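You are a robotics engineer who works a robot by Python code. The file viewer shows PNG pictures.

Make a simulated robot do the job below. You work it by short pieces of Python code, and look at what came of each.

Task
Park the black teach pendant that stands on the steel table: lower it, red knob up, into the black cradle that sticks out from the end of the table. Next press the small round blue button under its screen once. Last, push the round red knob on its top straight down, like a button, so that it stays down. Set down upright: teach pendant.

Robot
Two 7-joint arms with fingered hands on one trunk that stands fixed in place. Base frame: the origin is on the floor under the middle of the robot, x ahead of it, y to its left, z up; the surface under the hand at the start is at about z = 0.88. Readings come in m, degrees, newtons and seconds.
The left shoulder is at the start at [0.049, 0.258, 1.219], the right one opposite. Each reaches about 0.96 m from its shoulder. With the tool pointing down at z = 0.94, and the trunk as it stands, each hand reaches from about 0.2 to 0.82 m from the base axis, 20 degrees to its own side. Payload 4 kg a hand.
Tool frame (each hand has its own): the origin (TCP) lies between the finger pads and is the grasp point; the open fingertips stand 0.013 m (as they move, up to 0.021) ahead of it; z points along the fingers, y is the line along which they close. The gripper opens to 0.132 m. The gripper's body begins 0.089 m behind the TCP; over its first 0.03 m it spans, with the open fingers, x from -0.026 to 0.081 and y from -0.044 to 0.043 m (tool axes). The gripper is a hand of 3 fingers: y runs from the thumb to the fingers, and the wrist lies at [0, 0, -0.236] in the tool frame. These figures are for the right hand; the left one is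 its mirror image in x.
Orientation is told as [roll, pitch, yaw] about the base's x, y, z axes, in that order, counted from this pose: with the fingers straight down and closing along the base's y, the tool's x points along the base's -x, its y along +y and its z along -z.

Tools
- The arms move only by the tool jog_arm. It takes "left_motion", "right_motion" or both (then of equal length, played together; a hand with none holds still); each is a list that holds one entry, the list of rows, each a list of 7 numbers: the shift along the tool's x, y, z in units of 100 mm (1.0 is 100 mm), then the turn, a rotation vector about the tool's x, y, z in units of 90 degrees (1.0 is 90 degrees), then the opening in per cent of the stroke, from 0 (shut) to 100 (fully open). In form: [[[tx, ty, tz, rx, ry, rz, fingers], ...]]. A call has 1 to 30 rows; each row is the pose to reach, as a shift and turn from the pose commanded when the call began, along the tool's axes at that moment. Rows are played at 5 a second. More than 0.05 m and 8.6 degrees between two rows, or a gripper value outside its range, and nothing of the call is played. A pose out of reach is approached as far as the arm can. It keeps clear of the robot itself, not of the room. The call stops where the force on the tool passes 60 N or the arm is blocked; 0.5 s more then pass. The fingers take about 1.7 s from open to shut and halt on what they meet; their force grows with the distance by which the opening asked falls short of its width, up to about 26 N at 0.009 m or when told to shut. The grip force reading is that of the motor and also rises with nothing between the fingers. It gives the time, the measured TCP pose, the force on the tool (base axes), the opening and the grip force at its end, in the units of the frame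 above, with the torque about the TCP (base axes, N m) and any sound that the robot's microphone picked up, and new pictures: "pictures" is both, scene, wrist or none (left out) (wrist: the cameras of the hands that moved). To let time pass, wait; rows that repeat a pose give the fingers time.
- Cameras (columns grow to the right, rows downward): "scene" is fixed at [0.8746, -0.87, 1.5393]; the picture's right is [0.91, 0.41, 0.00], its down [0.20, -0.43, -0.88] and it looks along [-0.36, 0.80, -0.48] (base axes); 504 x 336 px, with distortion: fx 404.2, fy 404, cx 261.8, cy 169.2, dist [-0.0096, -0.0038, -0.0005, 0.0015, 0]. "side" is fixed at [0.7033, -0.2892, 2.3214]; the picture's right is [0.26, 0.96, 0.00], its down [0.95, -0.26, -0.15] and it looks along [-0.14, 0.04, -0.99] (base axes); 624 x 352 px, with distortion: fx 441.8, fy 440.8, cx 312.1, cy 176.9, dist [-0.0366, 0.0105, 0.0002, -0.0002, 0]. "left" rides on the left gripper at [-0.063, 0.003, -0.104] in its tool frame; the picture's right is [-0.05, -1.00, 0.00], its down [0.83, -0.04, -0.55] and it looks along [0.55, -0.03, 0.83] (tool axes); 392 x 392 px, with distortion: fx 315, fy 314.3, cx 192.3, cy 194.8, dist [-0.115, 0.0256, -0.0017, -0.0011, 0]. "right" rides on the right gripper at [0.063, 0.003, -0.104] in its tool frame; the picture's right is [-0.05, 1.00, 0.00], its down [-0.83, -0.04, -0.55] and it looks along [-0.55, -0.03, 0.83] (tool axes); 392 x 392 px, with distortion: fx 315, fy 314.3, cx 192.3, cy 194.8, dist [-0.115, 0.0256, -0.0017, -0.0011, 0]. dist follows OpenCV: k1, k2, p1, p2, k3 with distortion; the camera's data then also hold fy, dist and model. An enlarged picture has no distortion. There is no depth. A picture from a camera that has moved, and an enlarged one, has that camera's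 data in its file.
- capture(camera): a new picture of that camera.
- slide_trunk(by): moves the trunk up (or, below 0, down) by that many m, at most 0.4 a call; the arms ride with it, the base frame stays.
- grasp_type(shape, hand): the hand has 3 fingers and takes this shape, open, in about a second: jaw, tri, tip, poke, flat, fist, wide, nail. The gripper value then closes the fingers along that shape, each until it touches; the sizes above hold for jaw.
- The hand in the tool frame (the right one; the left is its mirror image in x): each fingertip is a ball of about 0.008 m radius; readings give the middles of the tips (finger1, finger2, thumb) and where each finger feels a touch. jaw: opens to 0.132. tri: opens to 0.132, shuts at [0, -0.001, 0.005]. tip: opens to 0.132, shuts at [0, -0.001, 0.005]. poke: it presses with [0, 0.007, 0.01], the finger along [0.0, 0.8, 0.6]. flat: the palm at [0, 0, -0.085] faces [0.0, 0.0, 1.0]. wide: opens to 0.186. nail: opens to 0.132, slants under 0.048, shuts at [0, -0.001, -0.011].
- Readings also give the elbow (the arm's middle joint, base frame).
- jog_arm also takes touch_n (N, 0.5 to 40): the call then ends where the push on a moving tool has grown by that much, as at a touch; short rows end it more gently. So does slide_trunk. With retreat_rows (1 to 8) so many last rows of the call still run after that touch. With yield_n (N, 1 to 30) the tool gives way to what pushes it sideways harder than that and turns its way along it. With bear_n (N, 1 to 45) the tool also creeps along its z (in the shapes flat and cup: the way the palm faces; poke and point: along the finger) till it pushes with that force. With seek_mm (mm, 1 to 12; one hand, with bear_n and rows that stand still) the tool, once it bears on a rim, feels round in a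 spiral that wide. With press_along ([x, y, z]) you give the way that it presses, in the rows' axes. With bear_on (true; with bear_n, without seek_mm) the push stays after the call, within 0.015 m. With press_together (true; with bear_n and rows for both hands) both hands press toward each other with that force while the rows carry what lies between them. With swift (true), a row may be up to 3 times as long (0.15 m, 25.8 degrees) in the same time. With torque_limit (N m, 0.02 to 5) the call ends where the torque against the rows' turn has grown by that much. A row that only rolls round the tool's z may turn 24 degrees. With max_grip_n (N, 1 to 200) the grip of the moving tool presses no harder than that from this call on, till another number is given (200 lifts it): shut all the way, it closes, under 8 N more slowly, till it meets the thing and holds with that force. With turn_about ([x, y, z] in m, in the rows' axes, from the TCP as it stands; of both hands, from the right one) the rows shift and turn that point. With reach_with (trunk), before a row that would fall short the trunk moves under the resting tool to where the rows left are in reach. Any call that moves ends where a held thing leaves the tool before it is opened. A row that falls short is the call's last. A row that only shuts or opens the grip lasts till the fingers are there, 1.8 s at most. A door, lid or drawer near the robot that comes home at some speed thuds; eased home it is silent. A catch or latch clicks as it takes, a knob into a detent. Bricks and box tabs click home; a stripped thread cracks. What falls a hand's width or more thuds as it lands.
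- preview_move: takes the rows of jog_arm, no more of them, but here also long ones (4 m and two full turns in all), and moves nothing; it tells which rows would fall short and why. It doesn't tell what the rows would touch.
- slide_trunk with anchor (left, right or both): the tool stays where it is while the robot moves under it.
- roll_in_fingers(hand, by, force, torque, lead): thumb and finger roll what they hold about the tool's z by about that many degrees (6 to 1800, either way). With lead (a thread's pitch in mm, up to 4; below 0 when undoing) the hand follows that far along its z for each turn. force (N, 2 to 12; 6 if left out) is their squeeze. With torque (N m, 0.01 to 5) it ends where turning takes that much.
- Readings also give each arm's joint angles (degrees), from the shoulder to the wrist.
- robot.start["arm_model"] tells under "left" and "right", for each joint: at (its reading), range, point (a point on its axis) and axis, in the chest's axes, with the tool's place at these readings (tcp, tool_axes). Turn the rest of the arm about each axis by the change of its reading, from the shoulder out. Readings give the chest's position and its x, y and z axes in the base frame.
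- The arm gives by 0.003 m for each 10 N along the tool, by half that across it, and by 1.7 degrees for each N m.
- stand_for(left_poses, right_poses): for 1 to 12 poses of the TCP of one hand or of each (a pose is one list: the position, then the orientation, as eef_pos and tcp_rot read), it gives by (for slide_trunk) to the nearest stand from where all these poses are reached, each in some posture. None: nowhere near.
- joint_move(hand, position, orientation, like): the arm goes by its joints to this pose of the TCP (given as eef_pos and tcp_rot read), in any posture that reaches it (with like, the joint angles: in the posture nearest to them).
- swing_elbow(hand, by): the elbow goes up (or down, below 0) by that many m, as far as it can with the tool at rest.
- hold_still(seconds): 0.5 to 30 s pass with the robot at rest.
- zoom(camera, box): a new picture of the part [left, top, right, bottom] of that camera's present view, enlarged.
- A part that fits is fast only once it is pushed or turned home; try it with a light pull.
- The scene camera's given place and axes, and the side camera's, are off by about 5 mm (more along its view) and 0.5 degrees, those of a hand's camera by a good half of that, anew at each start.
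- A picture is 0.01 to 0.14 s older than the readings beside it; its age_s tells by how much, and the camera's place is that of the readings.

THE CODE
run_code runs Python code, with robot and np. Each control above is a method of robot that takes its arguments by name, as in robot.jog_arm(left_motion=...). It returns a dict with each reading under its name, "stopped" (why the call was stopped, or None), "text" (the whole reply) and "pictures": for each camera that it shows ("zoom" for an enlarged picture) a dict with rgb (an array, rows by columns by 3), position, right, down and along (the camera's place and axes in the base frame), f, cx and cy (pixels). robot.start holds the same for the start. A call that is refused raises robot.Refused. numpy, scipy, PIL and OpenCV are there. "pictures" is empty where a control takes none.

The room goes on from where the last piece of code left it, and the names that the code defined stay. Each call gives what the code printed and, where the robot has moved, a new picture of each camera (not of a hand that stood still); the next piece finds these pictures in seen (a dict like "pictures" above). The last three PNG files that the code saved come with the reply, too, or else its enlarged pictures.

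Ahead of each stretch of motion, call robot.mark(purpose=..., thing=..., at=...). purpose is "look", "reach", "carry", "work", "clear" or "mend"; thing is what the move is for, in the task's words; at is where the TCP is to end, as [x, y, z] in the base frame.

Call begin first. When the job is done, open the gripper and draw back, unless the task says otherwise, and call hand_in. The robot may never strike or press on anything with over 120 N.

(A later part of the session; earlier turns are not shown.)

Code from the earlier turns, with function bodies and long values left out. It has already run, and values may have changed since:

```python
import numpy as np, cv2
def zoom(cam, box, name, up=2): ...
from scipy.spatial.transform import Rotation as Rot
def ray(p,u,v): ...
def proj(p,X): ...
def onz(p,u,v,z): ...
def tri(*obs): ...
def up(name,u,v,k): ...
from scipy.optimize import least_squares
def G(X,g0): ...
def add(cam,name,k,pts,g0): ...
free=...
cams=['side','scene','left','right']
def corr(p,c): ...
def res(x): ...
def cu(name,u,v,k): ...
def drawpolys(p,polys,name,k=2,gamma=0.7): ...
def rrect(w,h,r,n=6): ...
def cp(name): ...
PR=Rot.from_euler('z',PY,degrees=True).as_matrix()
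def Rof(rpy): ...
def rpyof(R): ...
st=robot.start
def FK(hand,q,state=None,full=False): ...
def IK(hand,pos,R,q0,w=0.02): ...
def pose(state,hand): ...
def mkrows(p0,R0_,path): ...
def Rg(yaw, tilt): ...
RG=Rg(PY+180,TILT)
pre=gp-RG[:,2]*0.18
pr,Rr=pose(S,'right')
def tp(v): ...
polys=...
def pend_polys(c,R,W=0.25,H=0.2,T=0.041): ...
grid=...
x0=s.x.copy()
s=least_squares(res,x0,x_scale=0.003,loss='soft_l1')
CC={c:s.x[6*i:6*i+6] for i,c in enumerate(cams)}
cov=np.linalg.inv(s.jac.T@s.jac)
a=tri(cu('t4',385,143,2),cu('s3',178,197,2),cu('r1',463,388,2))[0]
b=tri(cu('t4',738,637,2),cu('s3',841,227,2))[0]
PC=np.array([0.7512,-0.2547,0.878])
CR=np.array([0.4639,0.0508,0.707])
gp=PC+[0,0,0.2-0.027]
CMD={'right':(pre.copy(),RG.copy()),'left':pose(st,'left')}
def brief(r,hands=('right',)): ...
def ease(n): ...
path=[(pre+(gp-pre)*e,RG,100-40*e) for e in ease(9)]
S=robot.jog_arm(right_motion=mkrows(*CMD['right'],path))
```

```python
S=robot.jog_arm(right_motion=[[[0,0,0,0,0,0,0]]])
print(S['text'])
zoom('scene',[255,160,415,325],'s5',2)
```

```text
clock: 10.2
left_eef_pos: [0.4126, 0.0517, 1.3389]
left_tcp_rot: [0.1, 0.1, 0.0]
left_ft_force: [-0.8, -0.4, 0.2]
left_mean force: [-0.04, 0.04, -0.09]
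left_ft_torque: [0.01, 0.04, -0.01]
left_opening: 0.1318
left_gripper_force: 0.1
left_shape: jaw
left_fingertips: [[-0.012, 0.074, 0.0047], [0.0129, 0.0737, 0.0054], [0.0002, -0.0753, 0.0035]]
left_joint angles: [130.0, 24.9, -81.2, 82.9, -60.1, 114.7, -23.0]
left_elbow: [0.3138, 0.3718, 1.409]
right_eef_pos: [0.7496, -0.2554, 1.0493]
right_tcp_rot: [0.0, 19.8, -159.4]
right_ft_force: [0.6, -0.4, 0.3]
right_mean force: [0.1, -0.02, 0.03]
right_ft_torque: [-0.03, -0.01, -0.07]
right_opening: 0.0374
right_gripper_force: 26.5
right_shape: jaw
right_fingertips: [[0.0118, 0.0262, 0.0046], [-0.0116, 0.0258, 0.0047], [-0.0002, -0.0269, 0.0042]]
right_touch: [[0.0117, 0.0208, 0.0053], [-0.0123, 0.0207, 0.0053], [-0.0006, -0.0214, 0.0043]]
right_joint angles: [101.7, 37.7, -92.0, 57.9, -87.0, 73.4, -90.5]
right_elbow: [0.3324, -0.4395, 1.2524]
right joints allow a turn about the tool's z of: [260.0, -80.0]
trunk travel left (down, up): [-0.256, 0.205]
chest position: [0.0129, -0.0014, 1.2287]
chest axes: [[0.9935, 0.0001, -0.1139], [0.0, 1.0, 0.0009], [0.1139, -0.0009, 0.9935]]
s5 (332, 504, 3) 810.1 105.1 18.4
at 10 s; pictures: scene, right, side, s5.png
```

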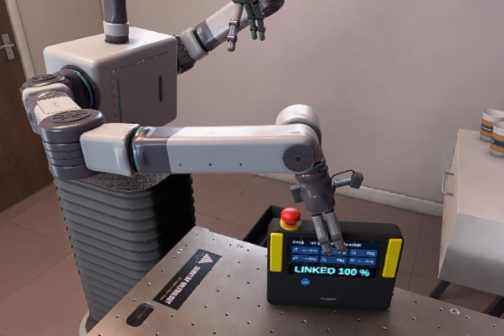

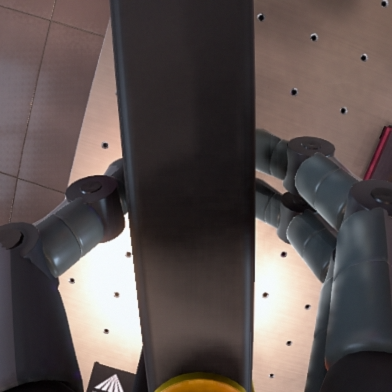

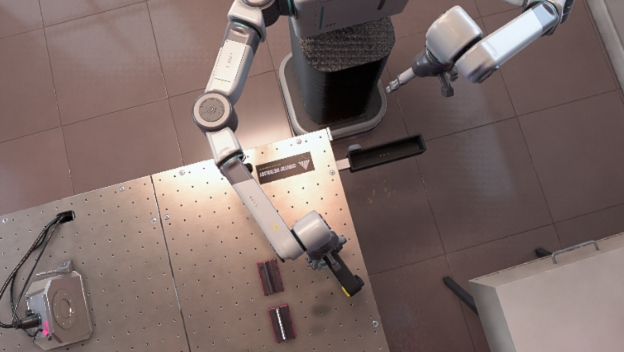

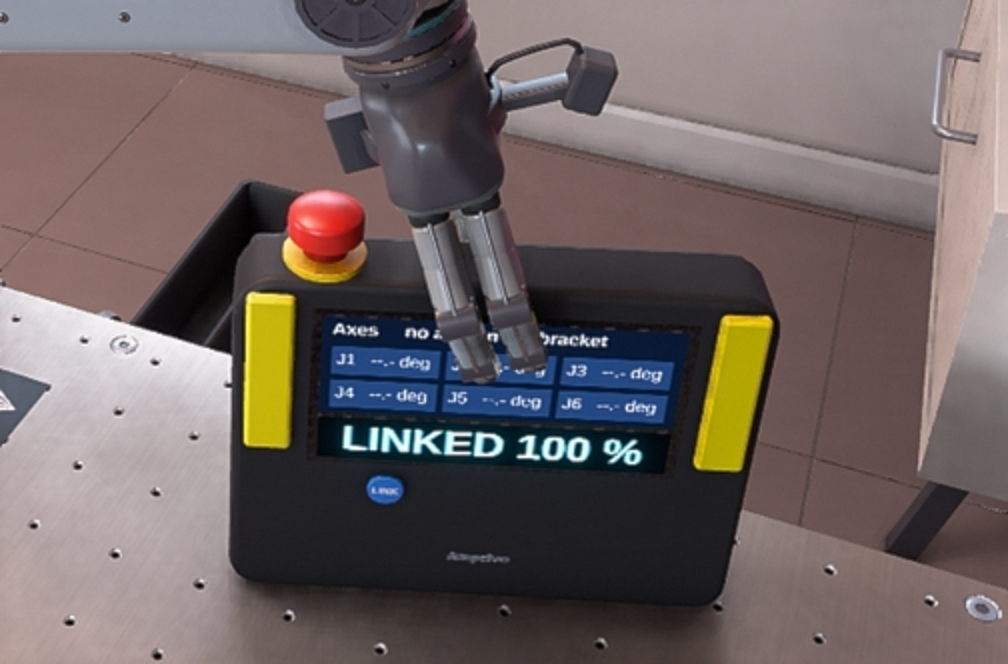

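```python
pr,Rr=pose(S,'right')
P_in=Rr.T@(PC-pr); R_in=Rr.T@PR; print(P_in,R_in)
robot.mark(purpose='reach',thing='small round blue button',at=[0.43,0.101,0.784])
S=robot.grasp_type(shape='poke',hand='left')
print(S['text'])
zoom('side',[370,20,490,120],'t6',2)
zoom('scene',[200,0,300,66],'s6',2)
zoom('left',[0,0,392,392],'l3',2)
```

```text
[-0.0564 -0.0001  0.1618] [[ 0.9409 -0.0016  0.3387]
 [-0.0017 -1.      0.    ]
 [ 0.3387 -0.0006 -0.9409]]
clock: 11.8
left_eef_pos: [0.4125, 0.0518, 1.339]
left_tcp_rot: [0.1, 0.1, 0.0]
left_ft_force: [0.3, 0.0, -0.7]
left_ft_torque: [0.0, 0.05, 0.03]
left_opening: 0.0002
left_gripper_force: 0.1
left_shape: poke
left_fingertips: [[-0.0124, 0.0132, -0.0172], [0.0115, 0.0141, -0.0178], [-0.0007, 0.0265, -0.0125]]
left_joint angles: [130.0, 25.0, -81.2, 82.9, -60.1, 114.7, -23.0]
left_elbow: [0.3138, 0.3718, 1.409]
right_eef_pos: [0.7496, -0.2554, 1.0493]
right_tcp_rot: [0.0, 19.8, -159.4]
right_ft_force: [0.5, -0.9, 0.6]
right_ft_torque: [-0.05, -0.04, 0.0]
right_opening: 0.0374
right_gripper_force: 25.6
right_shape: jaw
right_fingertips: [[0.0118, 0.0262, 0.0046], [-0.0116, 0.0258, 0.0047], [-0.0002, -0.0269, 0.0042]]
right_touch: [[0.0116, 0.0212, 0.0049], [-0.0118, 0.0212, 0.006], [0.0002, -0.0209, 0.004]]
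right_joint angles: [101.8, 37.8, -92.0, 57.9, -87.0, 73.4, -90.5]
right_elbow: [0.3324, -0.4395, 1.2524]
trunk travel left (down, up): [-0.256, 0.205]
chest position: [0.0129, -0.0013, 1.2287]
chest axes: [[0.9935, 0.0001, -0.1139], [0.0, 1.0, 0.0008], [0.1139, -0.0008, 0.9935]]
t6 (350, 624, 3) 1518.9 -96.8 546.3
s6 (332, 504, 3) 2022.0 311.5 848.2
l3 (392, 392, 3) 286.6 191.2 193.5
at 12 s; pictures: scene, left, side, t6.png, s6.png, l3.png
```

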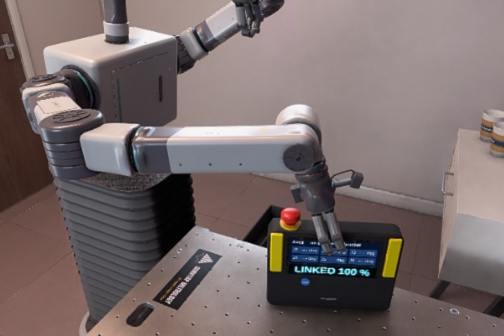

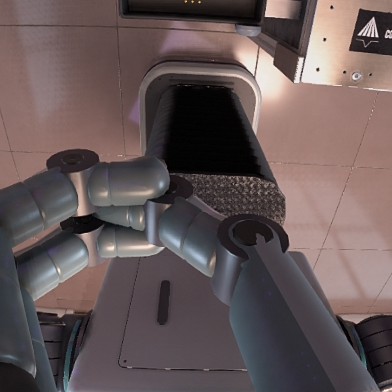

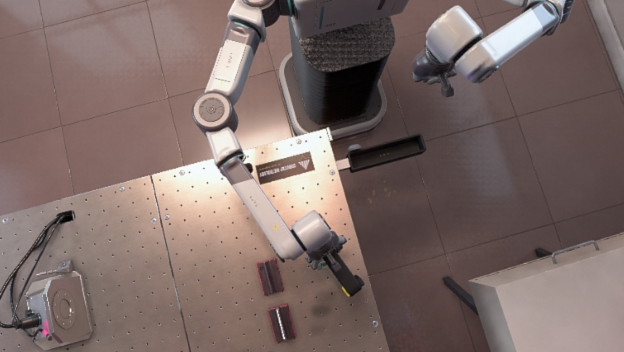

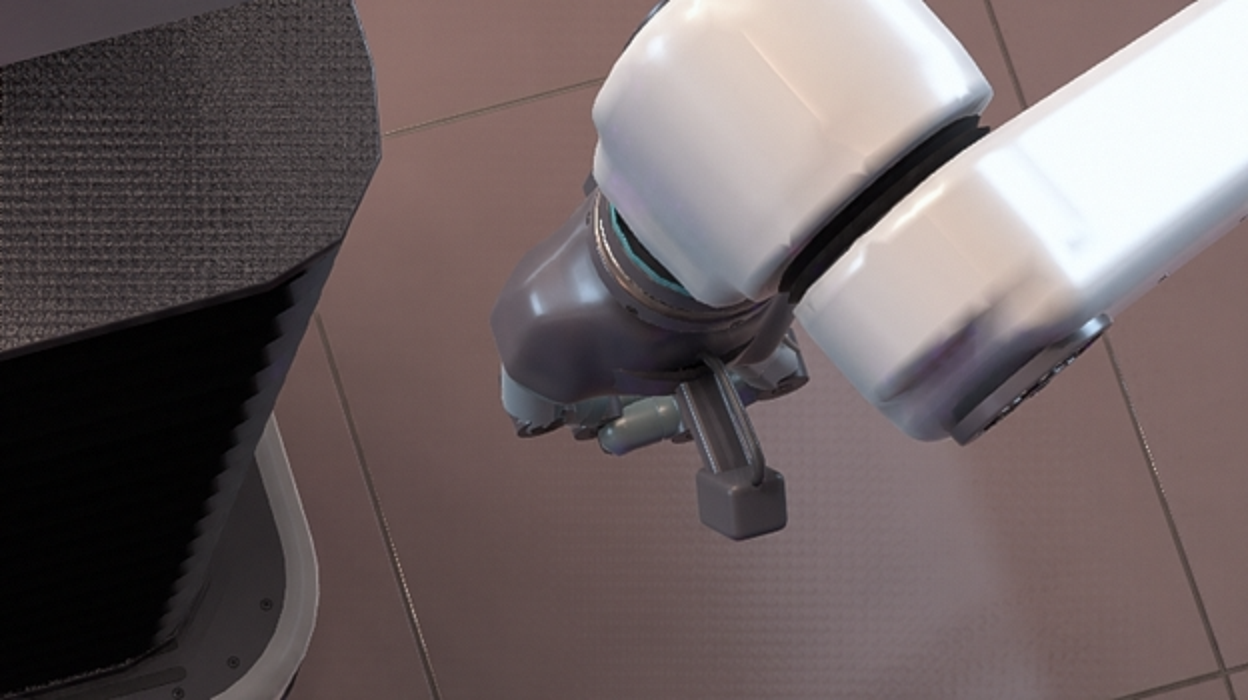

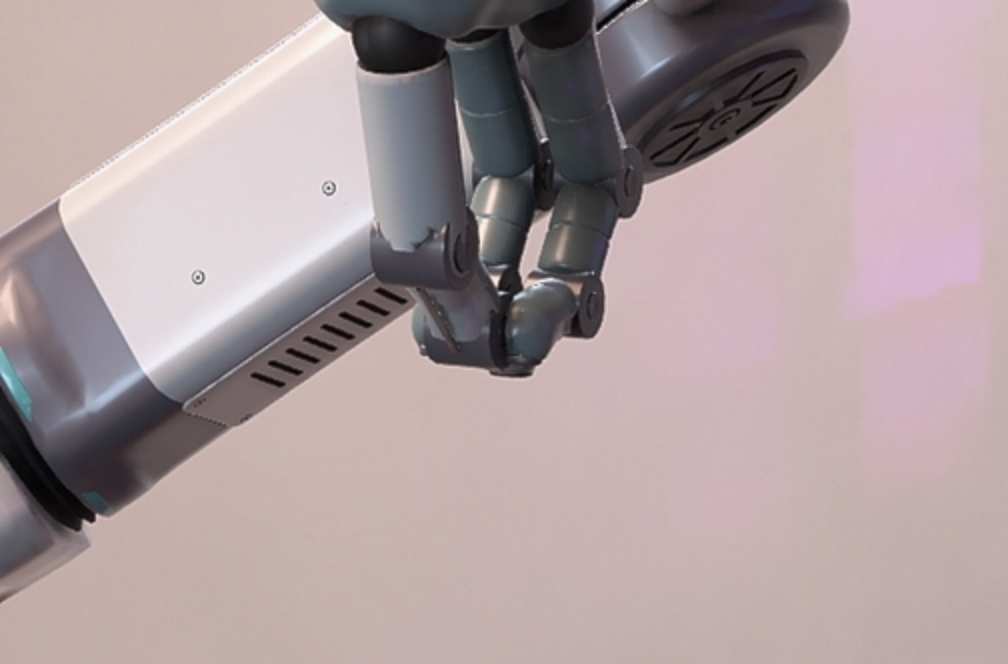

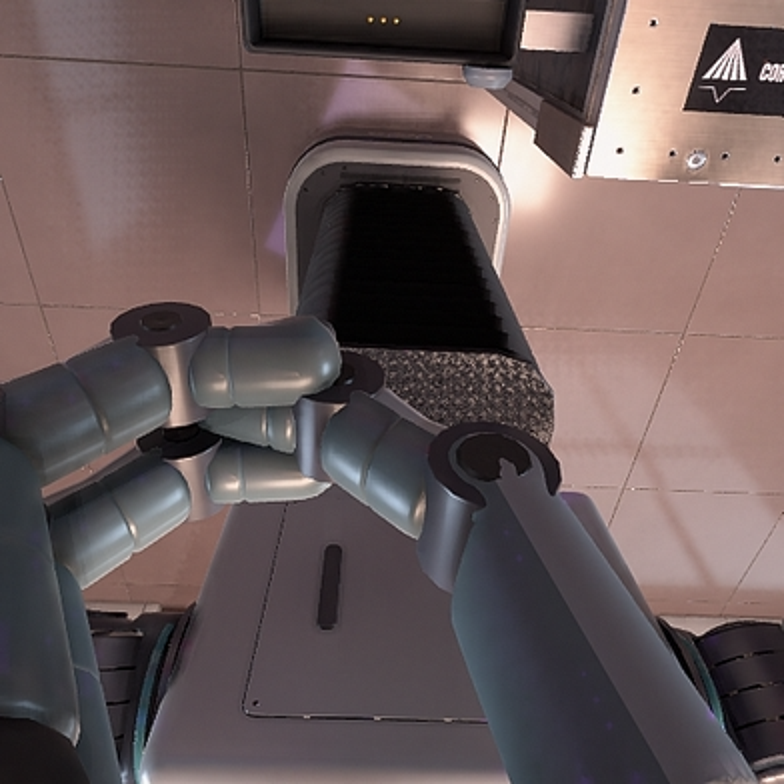

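```python
pl,Rl=pose(S,'left')
def cross(X,d=0.002): return [X+[d,0,0],X-[d,0,0],X,X+[0,d,0],X-[0,d,0],X,X+[0,0,d],X-[0,0,d]]
polys=[(cross(pl+Rl@np.array(v)),c) for v,c in zip(S['left_fingertips']+[[0,0.007,0.01],[0,0,0]],[(0,255,0),(0,255,255),(255,255,0),(255,0,0),(255,255,255)])]
zoom('left',[0,110,300,330],'l4',2)
drawpolys(cp('s6'),polys,'o_s6',2); drawpolys(cp('l4'),polys,'o_l4',3); drawpolys(cp('t6'),polys,'o_t6',2)
```

```text
l4 (392, 392, 3) 389.6 253.4 161.3
at 12 s; pictures: o_s6.png, o_l4.png, o_t6.png
```

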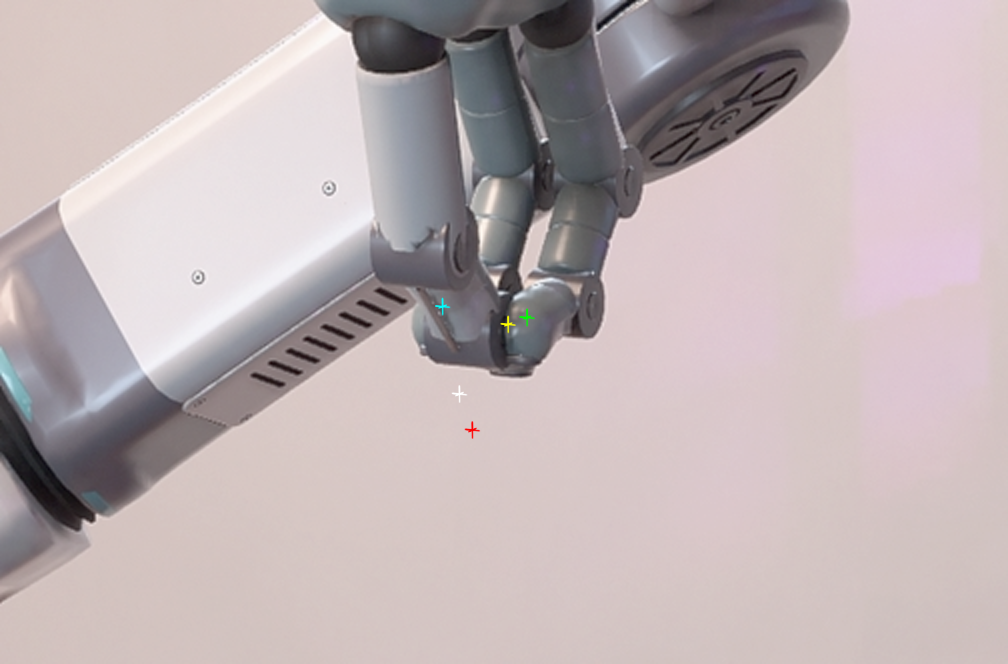

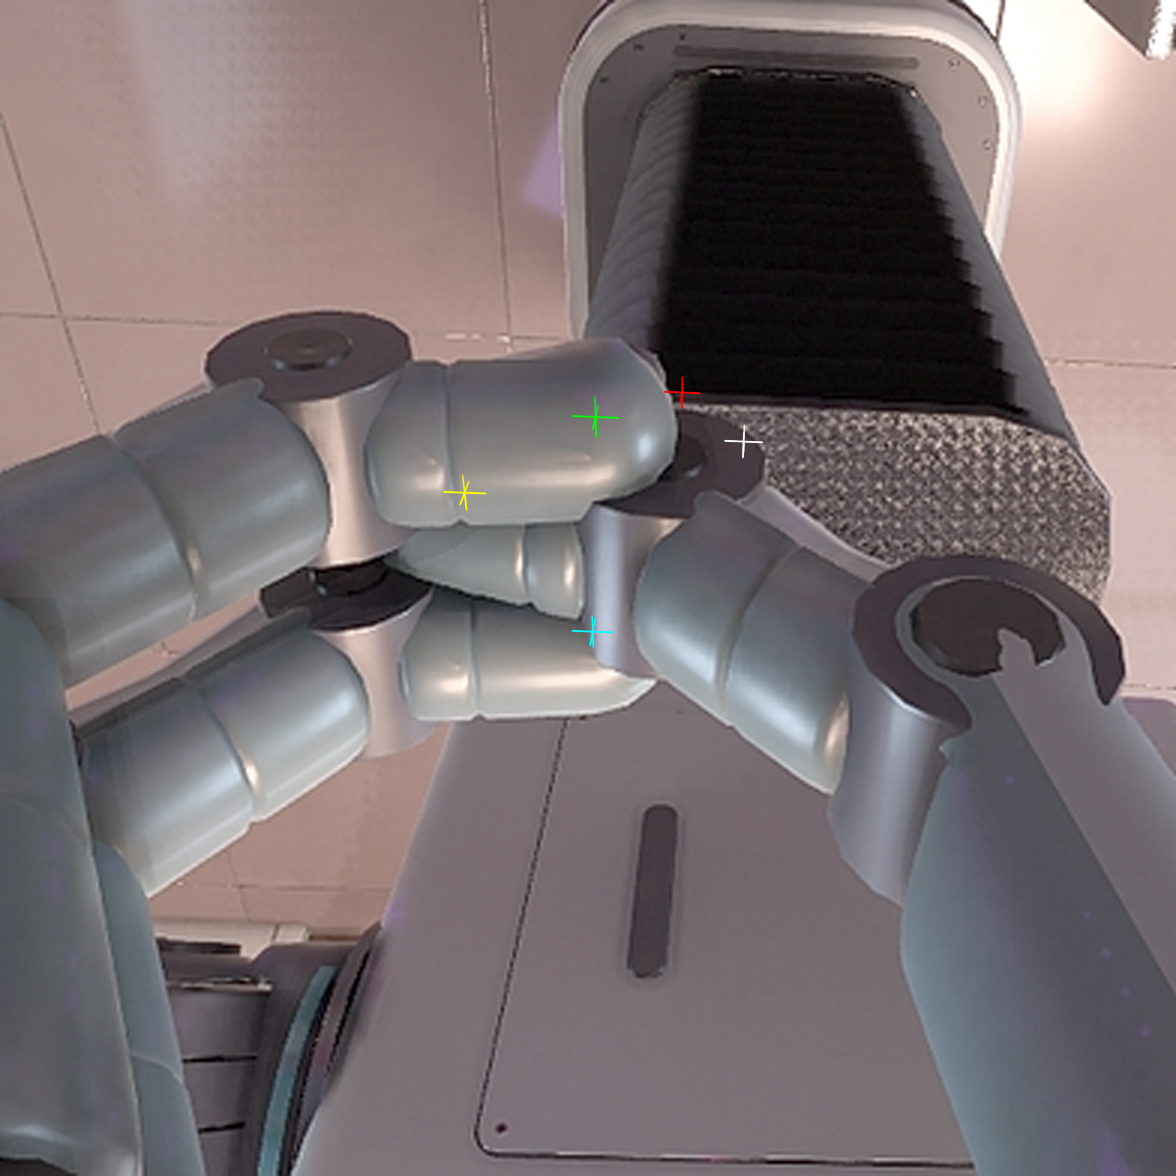

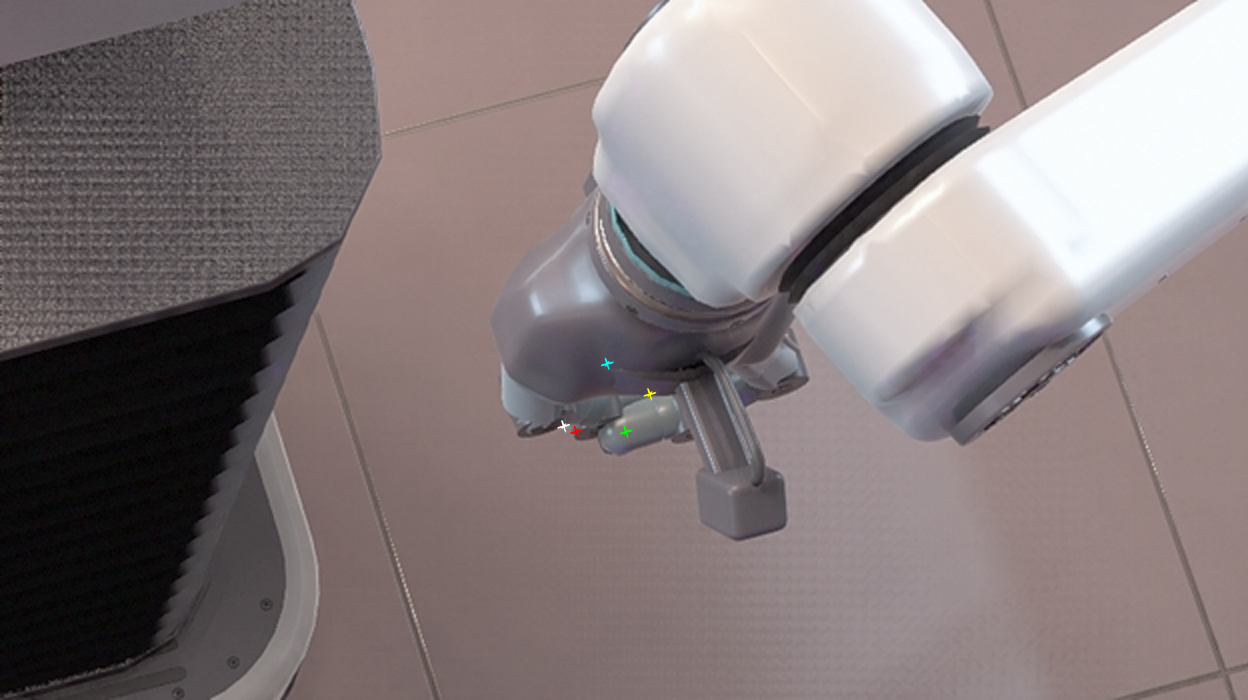

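```python
def toolpt(p,u,v,xplane,ptool,Rtool):
    o,d=ray(p,u,v); o=Rtool.T@(o-ptool); d=Rtool.T@d
    return o+d*(xplane-o[0])/d[0]
p_,R_=pose(st,'right')
print('open distal',toolpt(*cu('r0',18,572,3),0.008,p_,R_),'mid',toolpt(*cu('r0',5,720,3),0.010,p_,R_),'tip',toolpt(*cu('r0',90,545,3),0.0,p_,R_))
print('poke distal',toolpt(*cu('l4',680,457,3),-0.008,pl,Rl),'mid',toolpt(*cu('l4',985,625,3),-0.010,pl,Rl))
sc=corr(st['pictures']['scene'],CC['scene']); sd=corr(st['pictures']['side'],CC['side']); lf=corr(st['pictures']['left'],CC['left'])
print('col top corner',tri(cu('t6',342,242,2),cu('l1',372,1000,3)), tri(cu('t6',381,155,2),cu('l1',215,1078,3)))
print('col top other', tri((sd,318,74),cu('l1',800,1015,3)))
zoom('side',[280,0,420,140],'t7',2)
```

```text
open distal [ 0.008  -0.0694 -0.0155] mid [ 0.01   -0.0533 -0.0456] tip [ 0.     -0.0726  0.0045]
poke distal [-0.008   0.0059 -0.0163] mid [-0.01   -0.0174 -0.0404]
col top corner (array([0.2202, 0.0844, 1.0163]), [0.0145, 0.0145]) (array([0.1386, 0.147 , 0.9229]), [0.0066, 0.0066])
col top other (array([ 0.1277, -0.1112,  0.8123]), [0.0076, 0.0076])
t7 (350, 624, 3) 1091.4 217.4 441.5
at 12 s; pictures: t7.png
```

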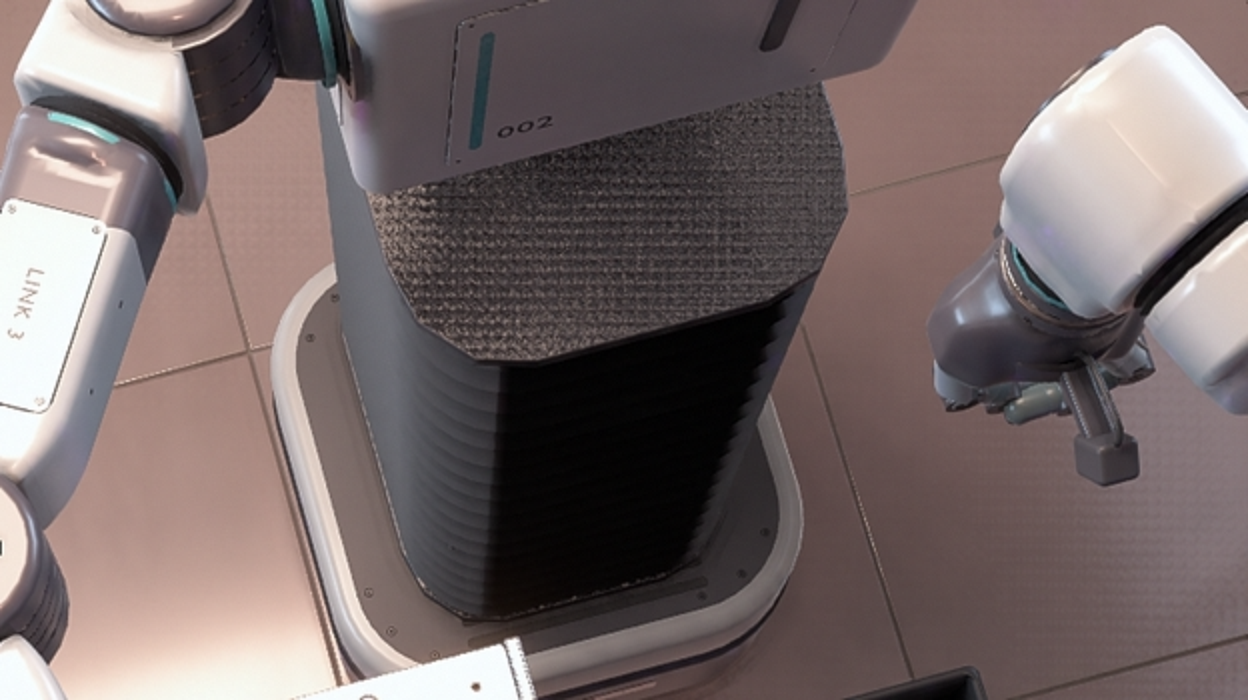

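```python
def RL(yaw,tilt): return Rof([0,0,yaw])@Rot.from_euler('x',-tilt,degrees=True).as_matrix()
RLp=RL(52,40); print(RLp)
TH=np.array([0.0002,-0.0753,0.0035])
BT=CR+[-0.025,0.05,0.077]
tipP=BT+[-0.008,0,0]
def lcam(p,R):
    l=st['pictures']['left']; p0_,R0_=pose(st,'left'); q=dict(l)
    q['position']=p+R@R0_.T@(l['position']-p0_)
    for k in ['right','down','along']: q[k]=R@R0_.T@l[k]
    return q
corners=[CR+[sx*0.03,sy*0.135,0.06] for sx in(-1,1) for sy in(-1,1)]
for yaw,tilt,off in [(52,40,[-0.03,0.08,0.14]),(52,40,[-0.02,0.10,0.18]),(60,40,[-0.02,0.10,0.16]),(52,45,[-0.02,0.12,0.16])]:
    R=RL(yaw,tilt); p=tipP+off-R@TH; c=lcam(p,R)
    print(yaw,tilt,off,'tcp',p,'cam',c['position'],[proj(c,X).round() for X in corners],proj(c,BT).round(),proj(c,BT+[0,0,0.06]).round())
    path=[(pl+(p-pl)*e,RL(yaw*e,tilt*e),100) for e in np.linspace(0,1,7)[1:]]+[(tipP+[-0.03,0.01,0.01]-RLp@TH,RLp,100),(tipP+[0.008,0,0]-RLp@TH,RLp,100)]
    print(robot.preview_move(left_motion=mkrows(pl,Rl,path))['text'])
    q=S['left_joint angles']
    for pp,RR,_ in path:
        q,e1,e2=IK('left',pp,RR,q); pts=FK('left',q,full=True)[2]
        if yaw==52 and tilt==40: print('   ',q.round(),round(e1,1),pts[3],pts[5])
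```

```text
[[-0.6157 -0.6037 -0.5065]
 [-0.788   0.4716  0.3957]
 [ 0.      0.6428 -0.766 ]]
52 40 [-0.03, 0.08, 0.14] tcp [0.3573 0.2151 0.9751] cam [0.447  0.2244 1.0563] [array([548., 381.]), array([463.,  86.]), array([722., 423.]), array([589.,  39.])] [505. 200.] [513. 243.]
every row is in reach
left fingertips at the last pose, as now bent (base frame): [[0.402, 0.144, 0.857], [0.387, 0.125, 0.857], [0.384, 0.143, 0.862]]
    [128.  28. -86.  91. -62. 114. -13.] 0.0 [0.3145 0.392  1.3867] [0.4074 0.052  1.5131]
    [126.  31. -91.  98. -64. 113.  -4.] 0.0 [0.3165 0.4081 1.3689] [0.4103 0.0543 1.4477]
    [123.  34. -97. 103. -65. 113.   5.] 0.0 [0.3204 0.4203 1.3477] [0.4203 0.0609 1.3792]
    [ 119.   35. -103.  106.  -67.  111.   13.] 0.0 [0.3249 0.4306 1.3222] [0.436  0.0735 1.3076]
    [ 113.   37. -109.  105.  -69.  110.   19.] 0.0 [0.3282 0.4403 1.2926] [0.4556 0.0935 1.2332]
    [ 108.   39. -115.  102.  -70.  108.   22.] 0.0 [0.3289 0.4492 1.26  ] [0.477  0.1216 1.1562]
    [  94.   24. -118.   89.  -74.   97.   25.] 0.0 [0.3697 0.3709 1.1889] [0.477  0.0516 1.0262]
    [  93.   20. -117.   79.  -74.   99.   20.] 0.0 [0.3763 0.3471 1.1816] [0.515  0.0416 1.0162]
52 40 [-0.02, 0.1, 0.18] tcp [0.3673 0.2351 1.0151] cam [0.457  0.2444 1.0963] [array([530., 361.]), array([457., 106.]), array([650., 382.]), array([555.,  74.])] [493. 204.] [496. 240.]
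every row is in reach
left fingertips at the last pose, as now bent (base frame): [[0.402, 0.144, 0.857], [0.387, 0.125, 0.857], [0.384, 0.143, 0.862]]
    [129.  28. -86.  90. -62. 115. -14.] 0.0 [0.313  0.3926 1.3885] [0.4091 0.0553 1.5198]
    [127.  32. -90.  97. -63. 115.  -5.] 0.0 [0.3131 0.4106 1.3724] [0.4137 0.0609 1.461 ]
    [124.  35. -96. 102. -65. 115.   3.] 0.0 [0.3146 0.4255 1.3531] [0.4253 0.0709 1.3992]
    [ 120.   37. -102.  104.  -66.  115.   10.] 0.0 [0.3163 0.4391 1.3301] [0.4427 0.0868 1.3343]
    [ 116.   40. -108.  105.  -68.  114.   16.] 0.0 [0.3168 0.4522 1.3037] [0.4639 0.1101 1.2666]
    [ 111.   42. -113.  102.  -69.  113.   20.] 0.0 [0.3151 0.4645 1.2751] [0.487  0.1416 1.1962]
    [  93.   24. -117.   89.  -75.   98.   25.] 0.0 [0.3691 0.3719 1.1864] [0.477  0.0516 1.0262]
    [  92.   20. -117.   79.  -75.   99.   20.] 0.0 [0.3758 0.3481 1.1793] [0.515  0.0416 1.0162]
60 40 [-0.02, 0.1, 0.16] tcp [0.363  0.2287 0.9951] cam [0.4504 0.2504 1.0763] [array([479., 370.]), array([454., 116.]), array([569., 392.]), array([560.,  95.])] [474. 221.] [473. 261.]
every row is in reach
left fingertips at the last pose, as now bent (base frame): [[0.402, 0.144, 0.857], [0.387, 0.125, 0.857], [0.384, 0.143, 0.862]]
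52 45 [-0.02, 0.12, 0.16] tcp [0.371  0.2522 0.9997] cam [0.466  0.2573 1.0749] [array([566., 426.]), array([485., 142.]), array([783., 507.]), array([608., 113.])] [521. 250.] [520. 295.]
every row is in reach
left fingertips at the last pose, as now bent (base frame): [[0.402, 0.144, 0.857], [0.387, 0.125, 0.857], [0.384, 0.143, 0.862]]
at 12 s; pictures: scene, side
```

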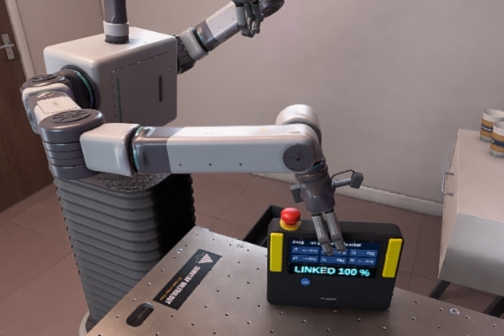

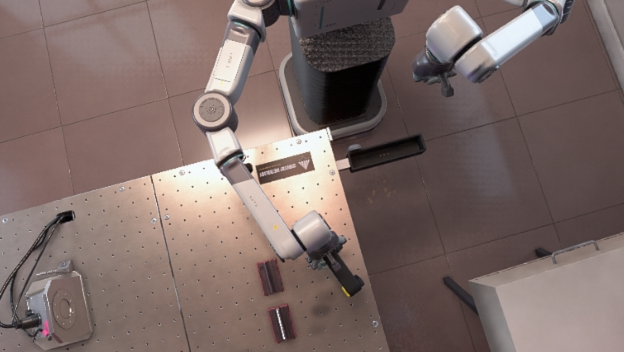

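```python
def RL(yaw,tilt): return Rof([0,0,yaw])@Rot.from_euler('x',tilt,degrees=True).as_matrix()
RLp=RL(52,40); print(RLp)
for yaw,tilt,off in [(52,40,[-0.03,0.08,0.14]),(52,40,[-0.02,0.10,0.18]),(60,40,[-0.02,0.10,0.16]),(60,45,[-0.02,0.12,0.16]),(65,40,[-0.01,0.12,0.13])]:
    R=RL(yaw,tilt); p=tipP+off-R@TH; c=lcam(p,R)
    print(yaw,tilt,off,'tcp',p,'cam',c['position'],[proj(c,X).round() for X in corners],proj(c,BT).round(),proj(c,BT+[0,0,0.06]).round())
    path=[(pl+(p-pl)*e,RL(yaw*e,tilt*e),100) for e in np.linspace(0,1,7)[1:]]+[(tipP+[-0.03,0.01,0.01]-RLp@TH,RLp,100),(tipP+[0.008,0,0]-RLp@TH,RLp,100)]
    print(robot.preview_move(left_motion=mkrows(pl,Rl,path))['text'])
    q=S['left_joint angles']
    for pp,RR,_ in path:
        q,e1,e2=IK('left',pp,RR,q); pts=FK('left',q,full=True)[2]
        if yaw==52 and tilt==40: print('   ',q.round(),round(e1,1),pts[3],pts[5])
```

```text
[[-0.6157 -0.6037  0.5065]
 [-0.788   0.4716 -0.3957]
 [ 0.     -0.6428 -0.766 ]]
52 40 [-0.03, 0.08, 0.14] tcp [0.3538 0.2179 0.8783] cam [0.3382 0.3094 0.9563] [array([270., 209.]), array([181.,  53.]), array([295., 177.]), array([232.,  -1.])] [240. 128.] [296. 153.]
every row is in reach
left fingertips at the last pose, as now bent (base frame): [[0.381, 0.16, 0.743], [0.367, 0.141, 0.743], [0.368, 0.155, 0.73]]
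    [124.  37. -82.  99. -62. 103. -13.] 0.0 [0.3039 0.44   1.3549] [0.3986 0.1067 1.4969]
    [117.  51. -83. 114. -67.  92.  -5.] 0.0 [0.2713 0.5018 1.3073] [0.3767 0.1592 1.4154]
    [111.  65. -87. 127. -75.  79.  -0.] 0.0 [0.2175 0.5517 1.2637] [0.3477 0.2075 1.3307]
    [104.  78. -92. 137. -87.  65.   4.] 0.0 [0.1477 0.5849 1.2298] [0.313  0.2498 1.243 ]
    [  95.   90. -101.  142. -104.   49.    8.] 0.0 [0.0794 0.5982 1.2123] [0.2744 0.2847 1.1525]
    [  88.   95. -112.  142. -130.   33.   23.] 0.0 [0.045  0.5994 1.2078] [0.2341 0.3114 1.0593]
    [  40.   69.  -80.  131. -164.   39.   47.] 0.0 [0.1365 0.5652 1.098 ] [0.2342 0.2415 0.9294]
    [  44.   65.  -80.  124. -159.   38.   43.] 0.0 [0.1584 0.5517 1.0833] [0.272  0.2314 0.9193]
52 40 [-0.02, 0.1, 0.18] tcp [0.3638 0.2379 0.9183] cam [0.3482 0.3294 0.9963] [array([248., 207.]), array([155.,  72.]), array([272., 177.]), array([200.,  24.])] [211. 134.] [256. 157.]
every row is in reach
left fingertips at the last pose, as now bent (base frame): [[0.381, 0.16, 0.743], [0.367, 0.141, 0.743], [0.368, 0.155, 0.73]]
    [124.  37. -81.  98. -62. 104. -13.] 0.0 [0.3026 0.4404 1.3568] [0.4002 0.11   1.5036]
    [118.  51. -83. 113. -66.  93.  -7.] 0.0 [0.2686 0.5031 1.3104] [0.38   0.1659 1.4287]
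    [112.  65. -85. 125. -73.  81.  -2.] 0.0 [0.2123 0.5541 1.2674] [0.3527 0.2175 1.3507]
    [106.  80. -90. 135. -83.  68.   0.] 0.0 [0.1376 0.5876 1.2333] [0.3197 0.2631 1.2697]
    [ 99.  94. -98. 141. -96.  53.   2.] 0.0 [0.059  0.5995 1.2149] [0.2828 0.3014 1.1858]
    [  92.  102. -109.  142. -114.   35.    7.] 0.0 [0.0055 0.5968 1.2124] [0.244  0.3314 1.0993]
    [  40.   69.  -80.  131. -164.   39.   47.] 0.0 [0.1365 0.5652 1.0979] [0.2342 0.2415 0.9294]
    [  44.   65.  -80.  124. -159.   38.   43.] 0.0 [0.1583 0.5517 1.0833] [0.272  0.2314 0.9193]
60 40 [-0.02, 0.1, 0.16] tcp [0.3591 0.2309 0.8983] cam [0.3309 0.3194 0.9763] [array([242., 235.]), array([169.,  82.]), array([268., 206.]), array([218.,  40.])] [217. 154.] [265. 180.]
left hand would fall short: row 6 (row 6: joint 4 at its end (1 is at the shoulder); short by 0.07 m and 11.0 degrees; another posture of the arm reaches the last pose; with reach_with the robot looks for a place from which the rows are in reach)
left fingertips at the last pose, as now bent (base frame): [[0.381, 0.16, 0.743], [0.367, 0.141, 0.743], [0.368, 0.155, 0.73]]
60 45 [-0.02, 0.12, 0.16] tcp [0.3627 0.2488 0.8932] cam [0.3289 0.3406 0.9649] [array([230., 240.]), array([162., 103.]), array([254., 211.]), array([206.,  60.])] [208. 168.] [256. 193.]
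every row is in reach
left fingertips at the last pose, as now bent (base frame): [[0.381, 0.16, 0.743], [0.367, 0.141, 0.743], [0.368, 0.155, 0.73]]
65 40 [-0.01, 0.12, 0.13] tcp [0.3667 0.2463 0.8683] cam [0.3308 0.332  0.9463] [array([243., 271.]), array([190., 122.]), array([270., 242.]), array([241.,  82.])] [231. 194.] [281. 226.]
every row is in reach
left fingertips at the last pose, as now bent (base frame): [[0.381, 0.16, 0.743], [0.367, 0.141, 0.743], [0.368, 0.155, 0.73]]
at 12 s; pictures: scene, side
```

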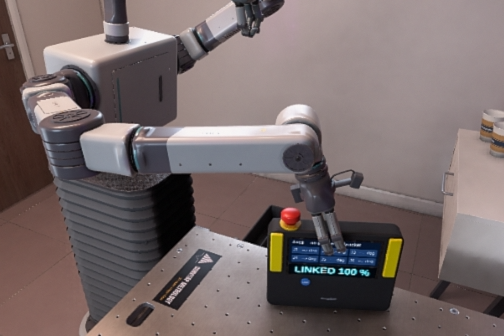

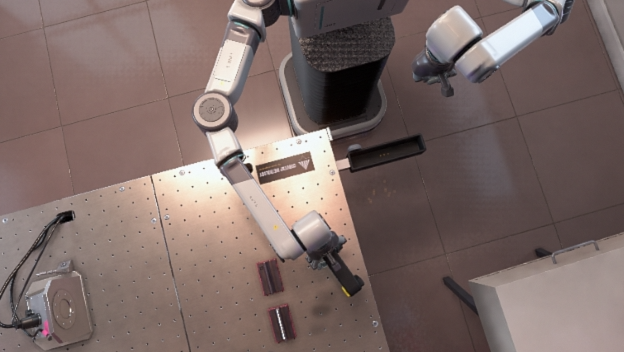

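```python
def bez(P,t):
    P=[np.array(p,float) for p in P]
    while len(P)>1: P=[a*(1-t)+b*t for a,b in zip(P[:-1],P[1:])]
    return P[0]
def smooth(n,a=0.25):
    t=(np.arange(n)+.5)/n; v=np.minimum(1,np.minimum(t,1-t)/a); c=np.cumsum(v); return c/c[-1]
def steps(p0,R0_,path):
    m=[0,0]
    for p,R,_ in path:
        m[0]=max(m[0],np.linalg.norm(p-p0)); m[1]=max(m[1],np.degrees(Rot.from_matrix(R0_.T@R).magnitude())); p0,R0_=p,R
    return m
YL,TL=55,38
RLp=RL(YL,TL)
pSB=tipP+[-0.008,0.13,0.075]-RLp@TH; c=lcam(pSB,RLp)
print('tcp',pSB,'cam',c['position'],[proj(c,X).round() for X in corners],proj(c,BT).round(),proj(c,BT+[0,0,0.06]).round())
w0=pl-0.236*Rl[:,2]; w2=pSB-0.236*RLp[:,2]
Lpath=[]
for e in smooth(19):
    R=RL(YL*e,TL*e); Lpath.append((bez([w0,[0.47,0.28,1.24],w2],e)+0.236*R[:,2],R,100))
print(steps(pl,Rl,Lpath))
ext=[(tipP+[-0.025,0.03,0.02]-RLp@TH,RLp,100),(tipP+[0.008,0,0]-RLp@TH,RLp,100)]
print(robot.preview_move(left_motion=mkrows(pl,Rl,Lpath+ext))['text'])
q=S['left_joint angles']
for pp,RR,_ in Lpath[::2]+ext:
    q,e1,e2=IK('left',pp,RR,q); pts=FK('left',q,full=True)[2]
    print('   ',pp.round(3),q.round(),round(e1,1),pts[3].round(2),pts[5].round(2))
```

```text
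tcp [0.3726 0.2662 0.8154] cam [0.3545 0.3553 0.8957] [array([303., 270.]), array([254., 149.]), array([330., 237.]), array([305.,  93.])] [296. 212.] [357. 249.]
[np.float64(0.045891025903311296), np.float64(4.686655154107387)]
every row is in reach
left fingertips at the last pose, as now bent (base frame): [[0.377, 0.158, 0.746], [0.363, 0.138, 0.746], [0.364, 0.153, 0.734]]
    [0.414 0.054 1.334] [130.  25. -81.  82. -60. 115. -23.] 0.0 [0.31 0.37 1.4 ] [0.41 0.05 1.57]
    [0.42  0.071 1.295] [126.  31. -82.  89. -62. 110. -20.] 0.0 [0.31 0.41 1.38] [0.42 0.08 1.53]
    [0.43  0.102 1.22 ] [120.  42. -84. 101. -66. 101. -16.] 0.0 [0.3  0.46 1.33] [0.42 0.13 1.45]
    [0.437 0.135 1.137] [113.  54. -87. 111. -72.  89. -12.] 0.0 [0.27 0.51 1.28] [0.42 0.18 1.37]
    [0.438 0.165 1.059] [106.  65. -91. 119. -80.  77. -10.] 0.0 [0.22 0.55 1.25] [0.41 0.23 1.28]
    [0.432 0.193 0.988] [ 99.  75. -96. 125. -88.  64.  -7.] 0.0 [0.17 0.58 1.22] [0.38 0.27 1.21]
    [0.42  0.219 0.921] [  93.   83. -101.  129.  -99.   50.   -3.] 0.0 [0.12 0.59 1.21] [0.35 0.3  1.13]
    [0.399 0.245 0.862] [  86.   89. -107.  130. -112.   36.    5.] 0.0 [0.08 0.6  1.2 ] [0.3  0.33 1.06]
    [0.38  0.261 0.827] [  83.   92. -112.  131. -126.   28.   17.] 0.0 [0.06 0.6  1.2 ] [0.27 0.35 1.02]
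    [0.373 0.266 0.815] [  82.   93. -113.  132. -132.   25.   23.] 0.0 [0.06 0.6  1.2 ] [0.25 0.35 1.  ]
    [0.356 0.166 0.76 ] [  64.   70. -103.  133. -164.   42.   58.] 0.0 [0.17 0.57 1.14] [0.24 0.25 0.95]
    [0.389 0.136 0.74 ] [  64.   62. -101.  126. -163.   43.   59.] 0.0 [0.2  0.54 1.11] [0.27 0.22 0.93]
at 12 s; pictures: scene, side
```

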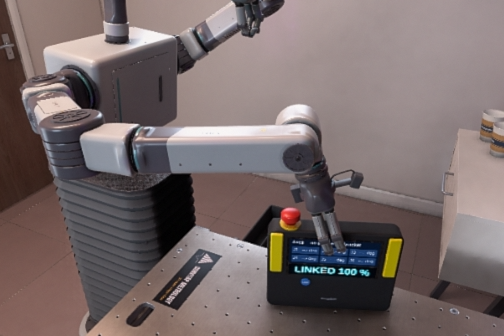

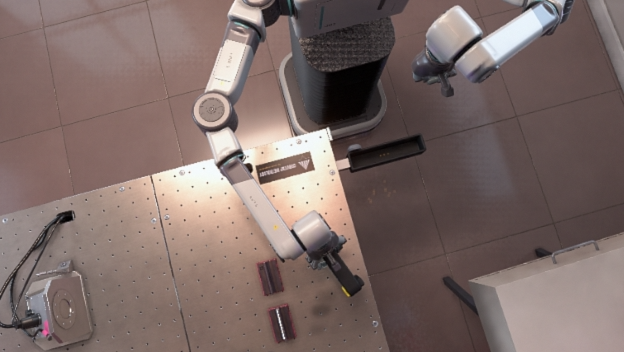

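```python
robot.mark(purpose='mend',thing='small round blue button',at=[float(a) for a in pl])
S=robot.grasp_type(shape='jaw',hand='left'); print(S['left_fingertips'],S['left_opening'])
robot.mark(purpose='reach',thing='small round blue button',at=[float(a) for a in pSB])
S=robot.jog_arm(left_motion=mkrows(*CMD['left'],Lpath)); CMD['left']=(pSB.copy(),RLp.copy())
print(S['text'])
zoom('left',[0,0,392,392],'l5',3)
```

```text
[[-0.0114, 0.0682, 0.006], [0.0121, 0.0681, 0.0058], [0.0001, -0.0695, 0.0075]] 0.1291
clock: 17.5
left_eef_pos: [0.3724, 0.2671, 0.8182]
left_tcp_rot: [-38.0, 0.1, 54.8]
left_ft_force: [-0.2, -0.3, 1.2]
left_ft_torque: [-0.01, 0.05, 0.01]
left_opening: 0.1306
left_gripper_force: 0.0
left_shape: jaw
left_fingertips: [[-0.0121, 0.0744, 0.0051], [0.0125, 0.0744, 0.0052], [-0.0002, -0.0747, 0.0034]]
left_joint angles: [76.6, 92.6, -108.7, 131.6, -133.0, 24.9, 22.9]
left_elbow: [0.0571, 0.5997, 1.2134]
right_eef_pos: [0.7495, -0.2549, 1.0493]
right_tcp_rot: [0.2, 19.7, -159.5]
right_ft_force: [-0.9, -1.8, 0.7]
right_ft_torque: [-0.06, -0.03, -0.03]
right_opening: 0.0375
right_gripper_force: 25.8
right_shape: jaw
right_fingertips: [[0.0118, 0.0262, 0.0046], [-0.0116, 0.0258, 0.0047], [-0.0003, -0.0279, 0.003]]
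right_touch: [[0.0121, 0.0209, 0.005], [-0.0117, 0.0205, 0.0045], [-0.0002, -0.0208, 0.0029]]
right_joint angles: [101.7, 37.6, -92.0, 57.5, -87.0, 73.4, -90.7]
right_elbow: [0.3346, -0.4436, 1.2534]
left joints allow a turn about the tool's z of: [190.0, -150.0]
trunk travel left (down, up): [-0.256, 0.205]
chest position: [0.01, -0.0005, 1.2283]
chest axes: [[0.9936, 0.0, -0.113], [0.0, 1.0, -0.0002], [0.113, 0.0002, 0.9936]]
l5 (392, 392, 3) 286.6 191.2 193.5
at 18 s; pictures: scene, left, side, l5.png
```

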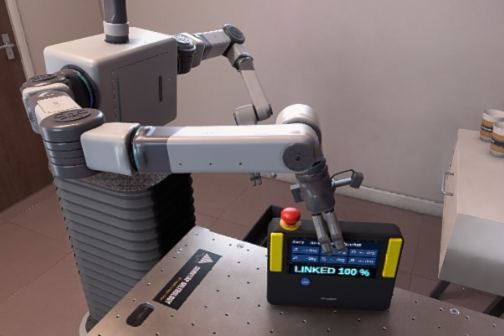

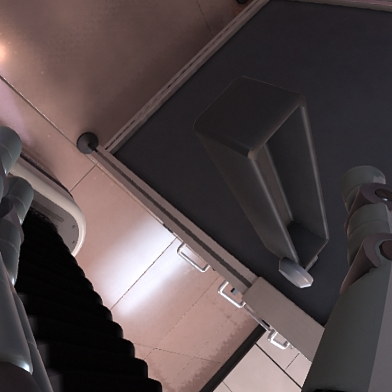

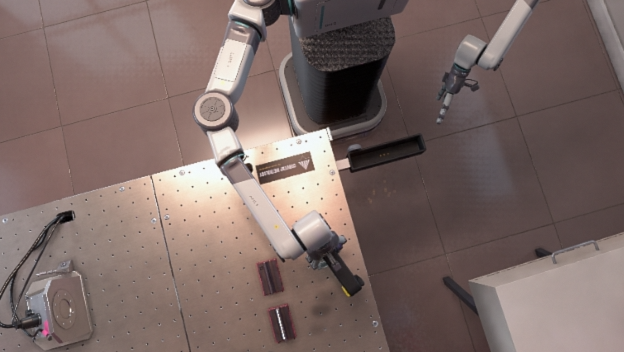

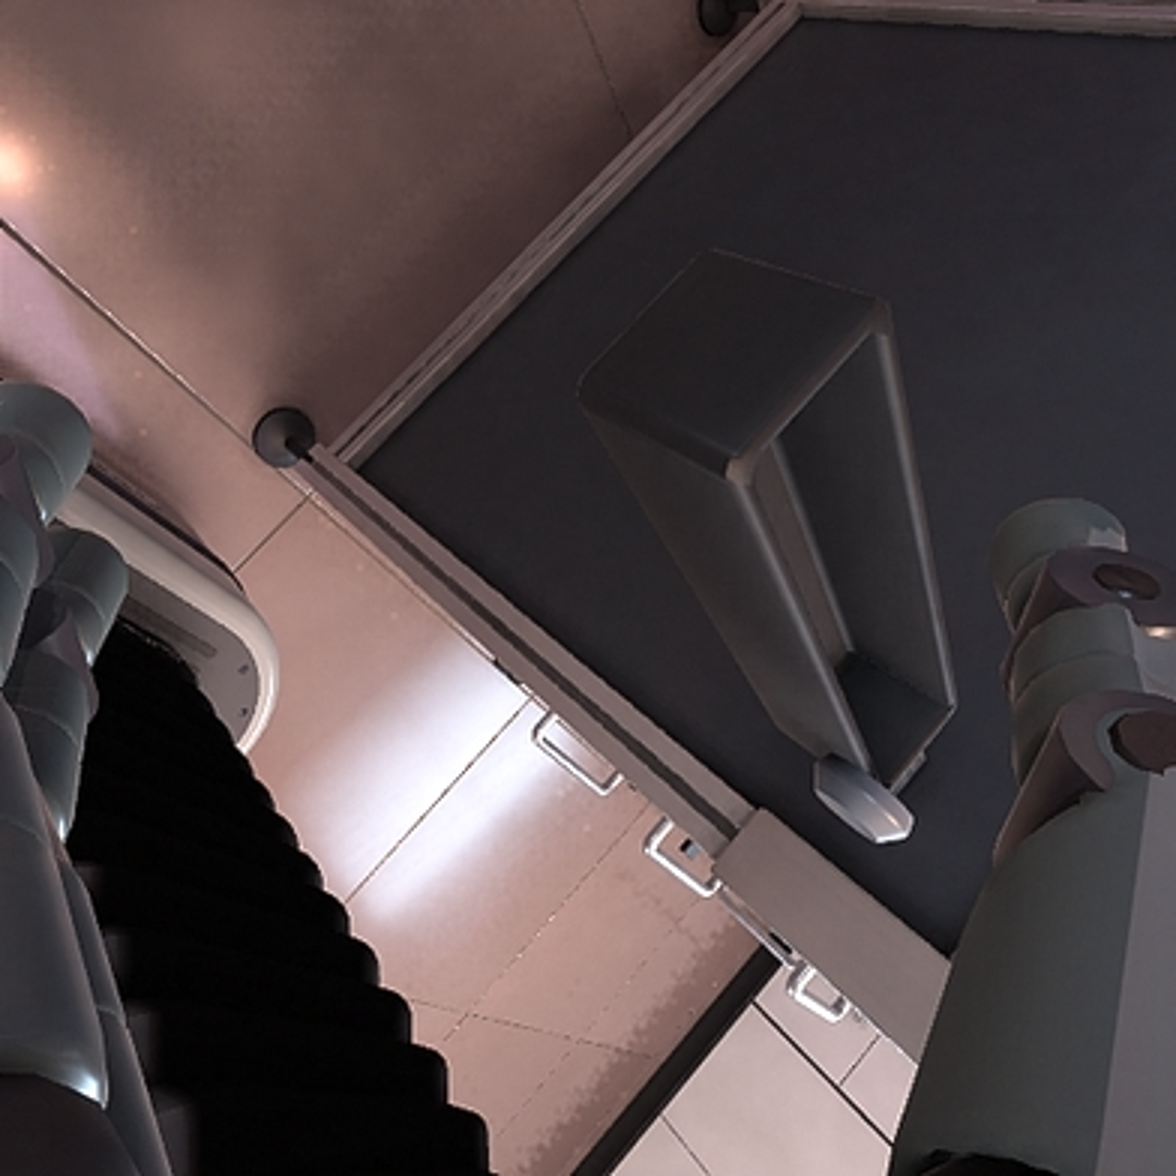

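```python
zoom('left',[170,60,370,300],'l6',3)
def crad_polys(c,L=0.272,W=0.06,D=0.06,wall=0.006,base=0.008):
    def rect(l,w,z): return [c+[sx*w/2,sy*l/2,z] for sx,sy in [(-1,-1),(-1,1),(1,1),(1,-1),(-1,-1)]]
    return [(rect(L,W,D),(0,255,0)),(rect(L-2*wall,W-2*wall,0),(255,255,0)),(rect(L+0.006,W+0.006,-base),(0,255,255))]
drawpolys(cp('l6'),crad_polys(CR),'o_l6',3,0.55); drawpolys(cp('t3'),crad_polys(CR),'o_t3',2,0.55)
drawpolys(cp('l6'),[],'g_l6',3,0.55)
print('rim -x+y',tri(cu('t3',1068,143,2),cu('l5',738,470,3)))
print('rim +x+y',tri(cu('t3',1128,318,2),cu('l5',880,318,3)))
print('rim +x-y',tri(cu('t3',280,548,2),cu('l5',953,706,3)))
```

```text
l6 (392, 392, 3) 485.4 68.1 220.1
rim -x+y (array([0.4337, 0.1843, 0.768 ]), [0.0014, 0.0014])
rim +x+y (array([0.4917, 0.1848, 0.7694]), [0.0015, 0.0015])
rim +x-y (array([ 0.4918, -0.086 ,  0.7683]), [0.0008, 0.0008])
at 18 s; pictures: o_l6.png, o_t3.png, g_l6.png
```

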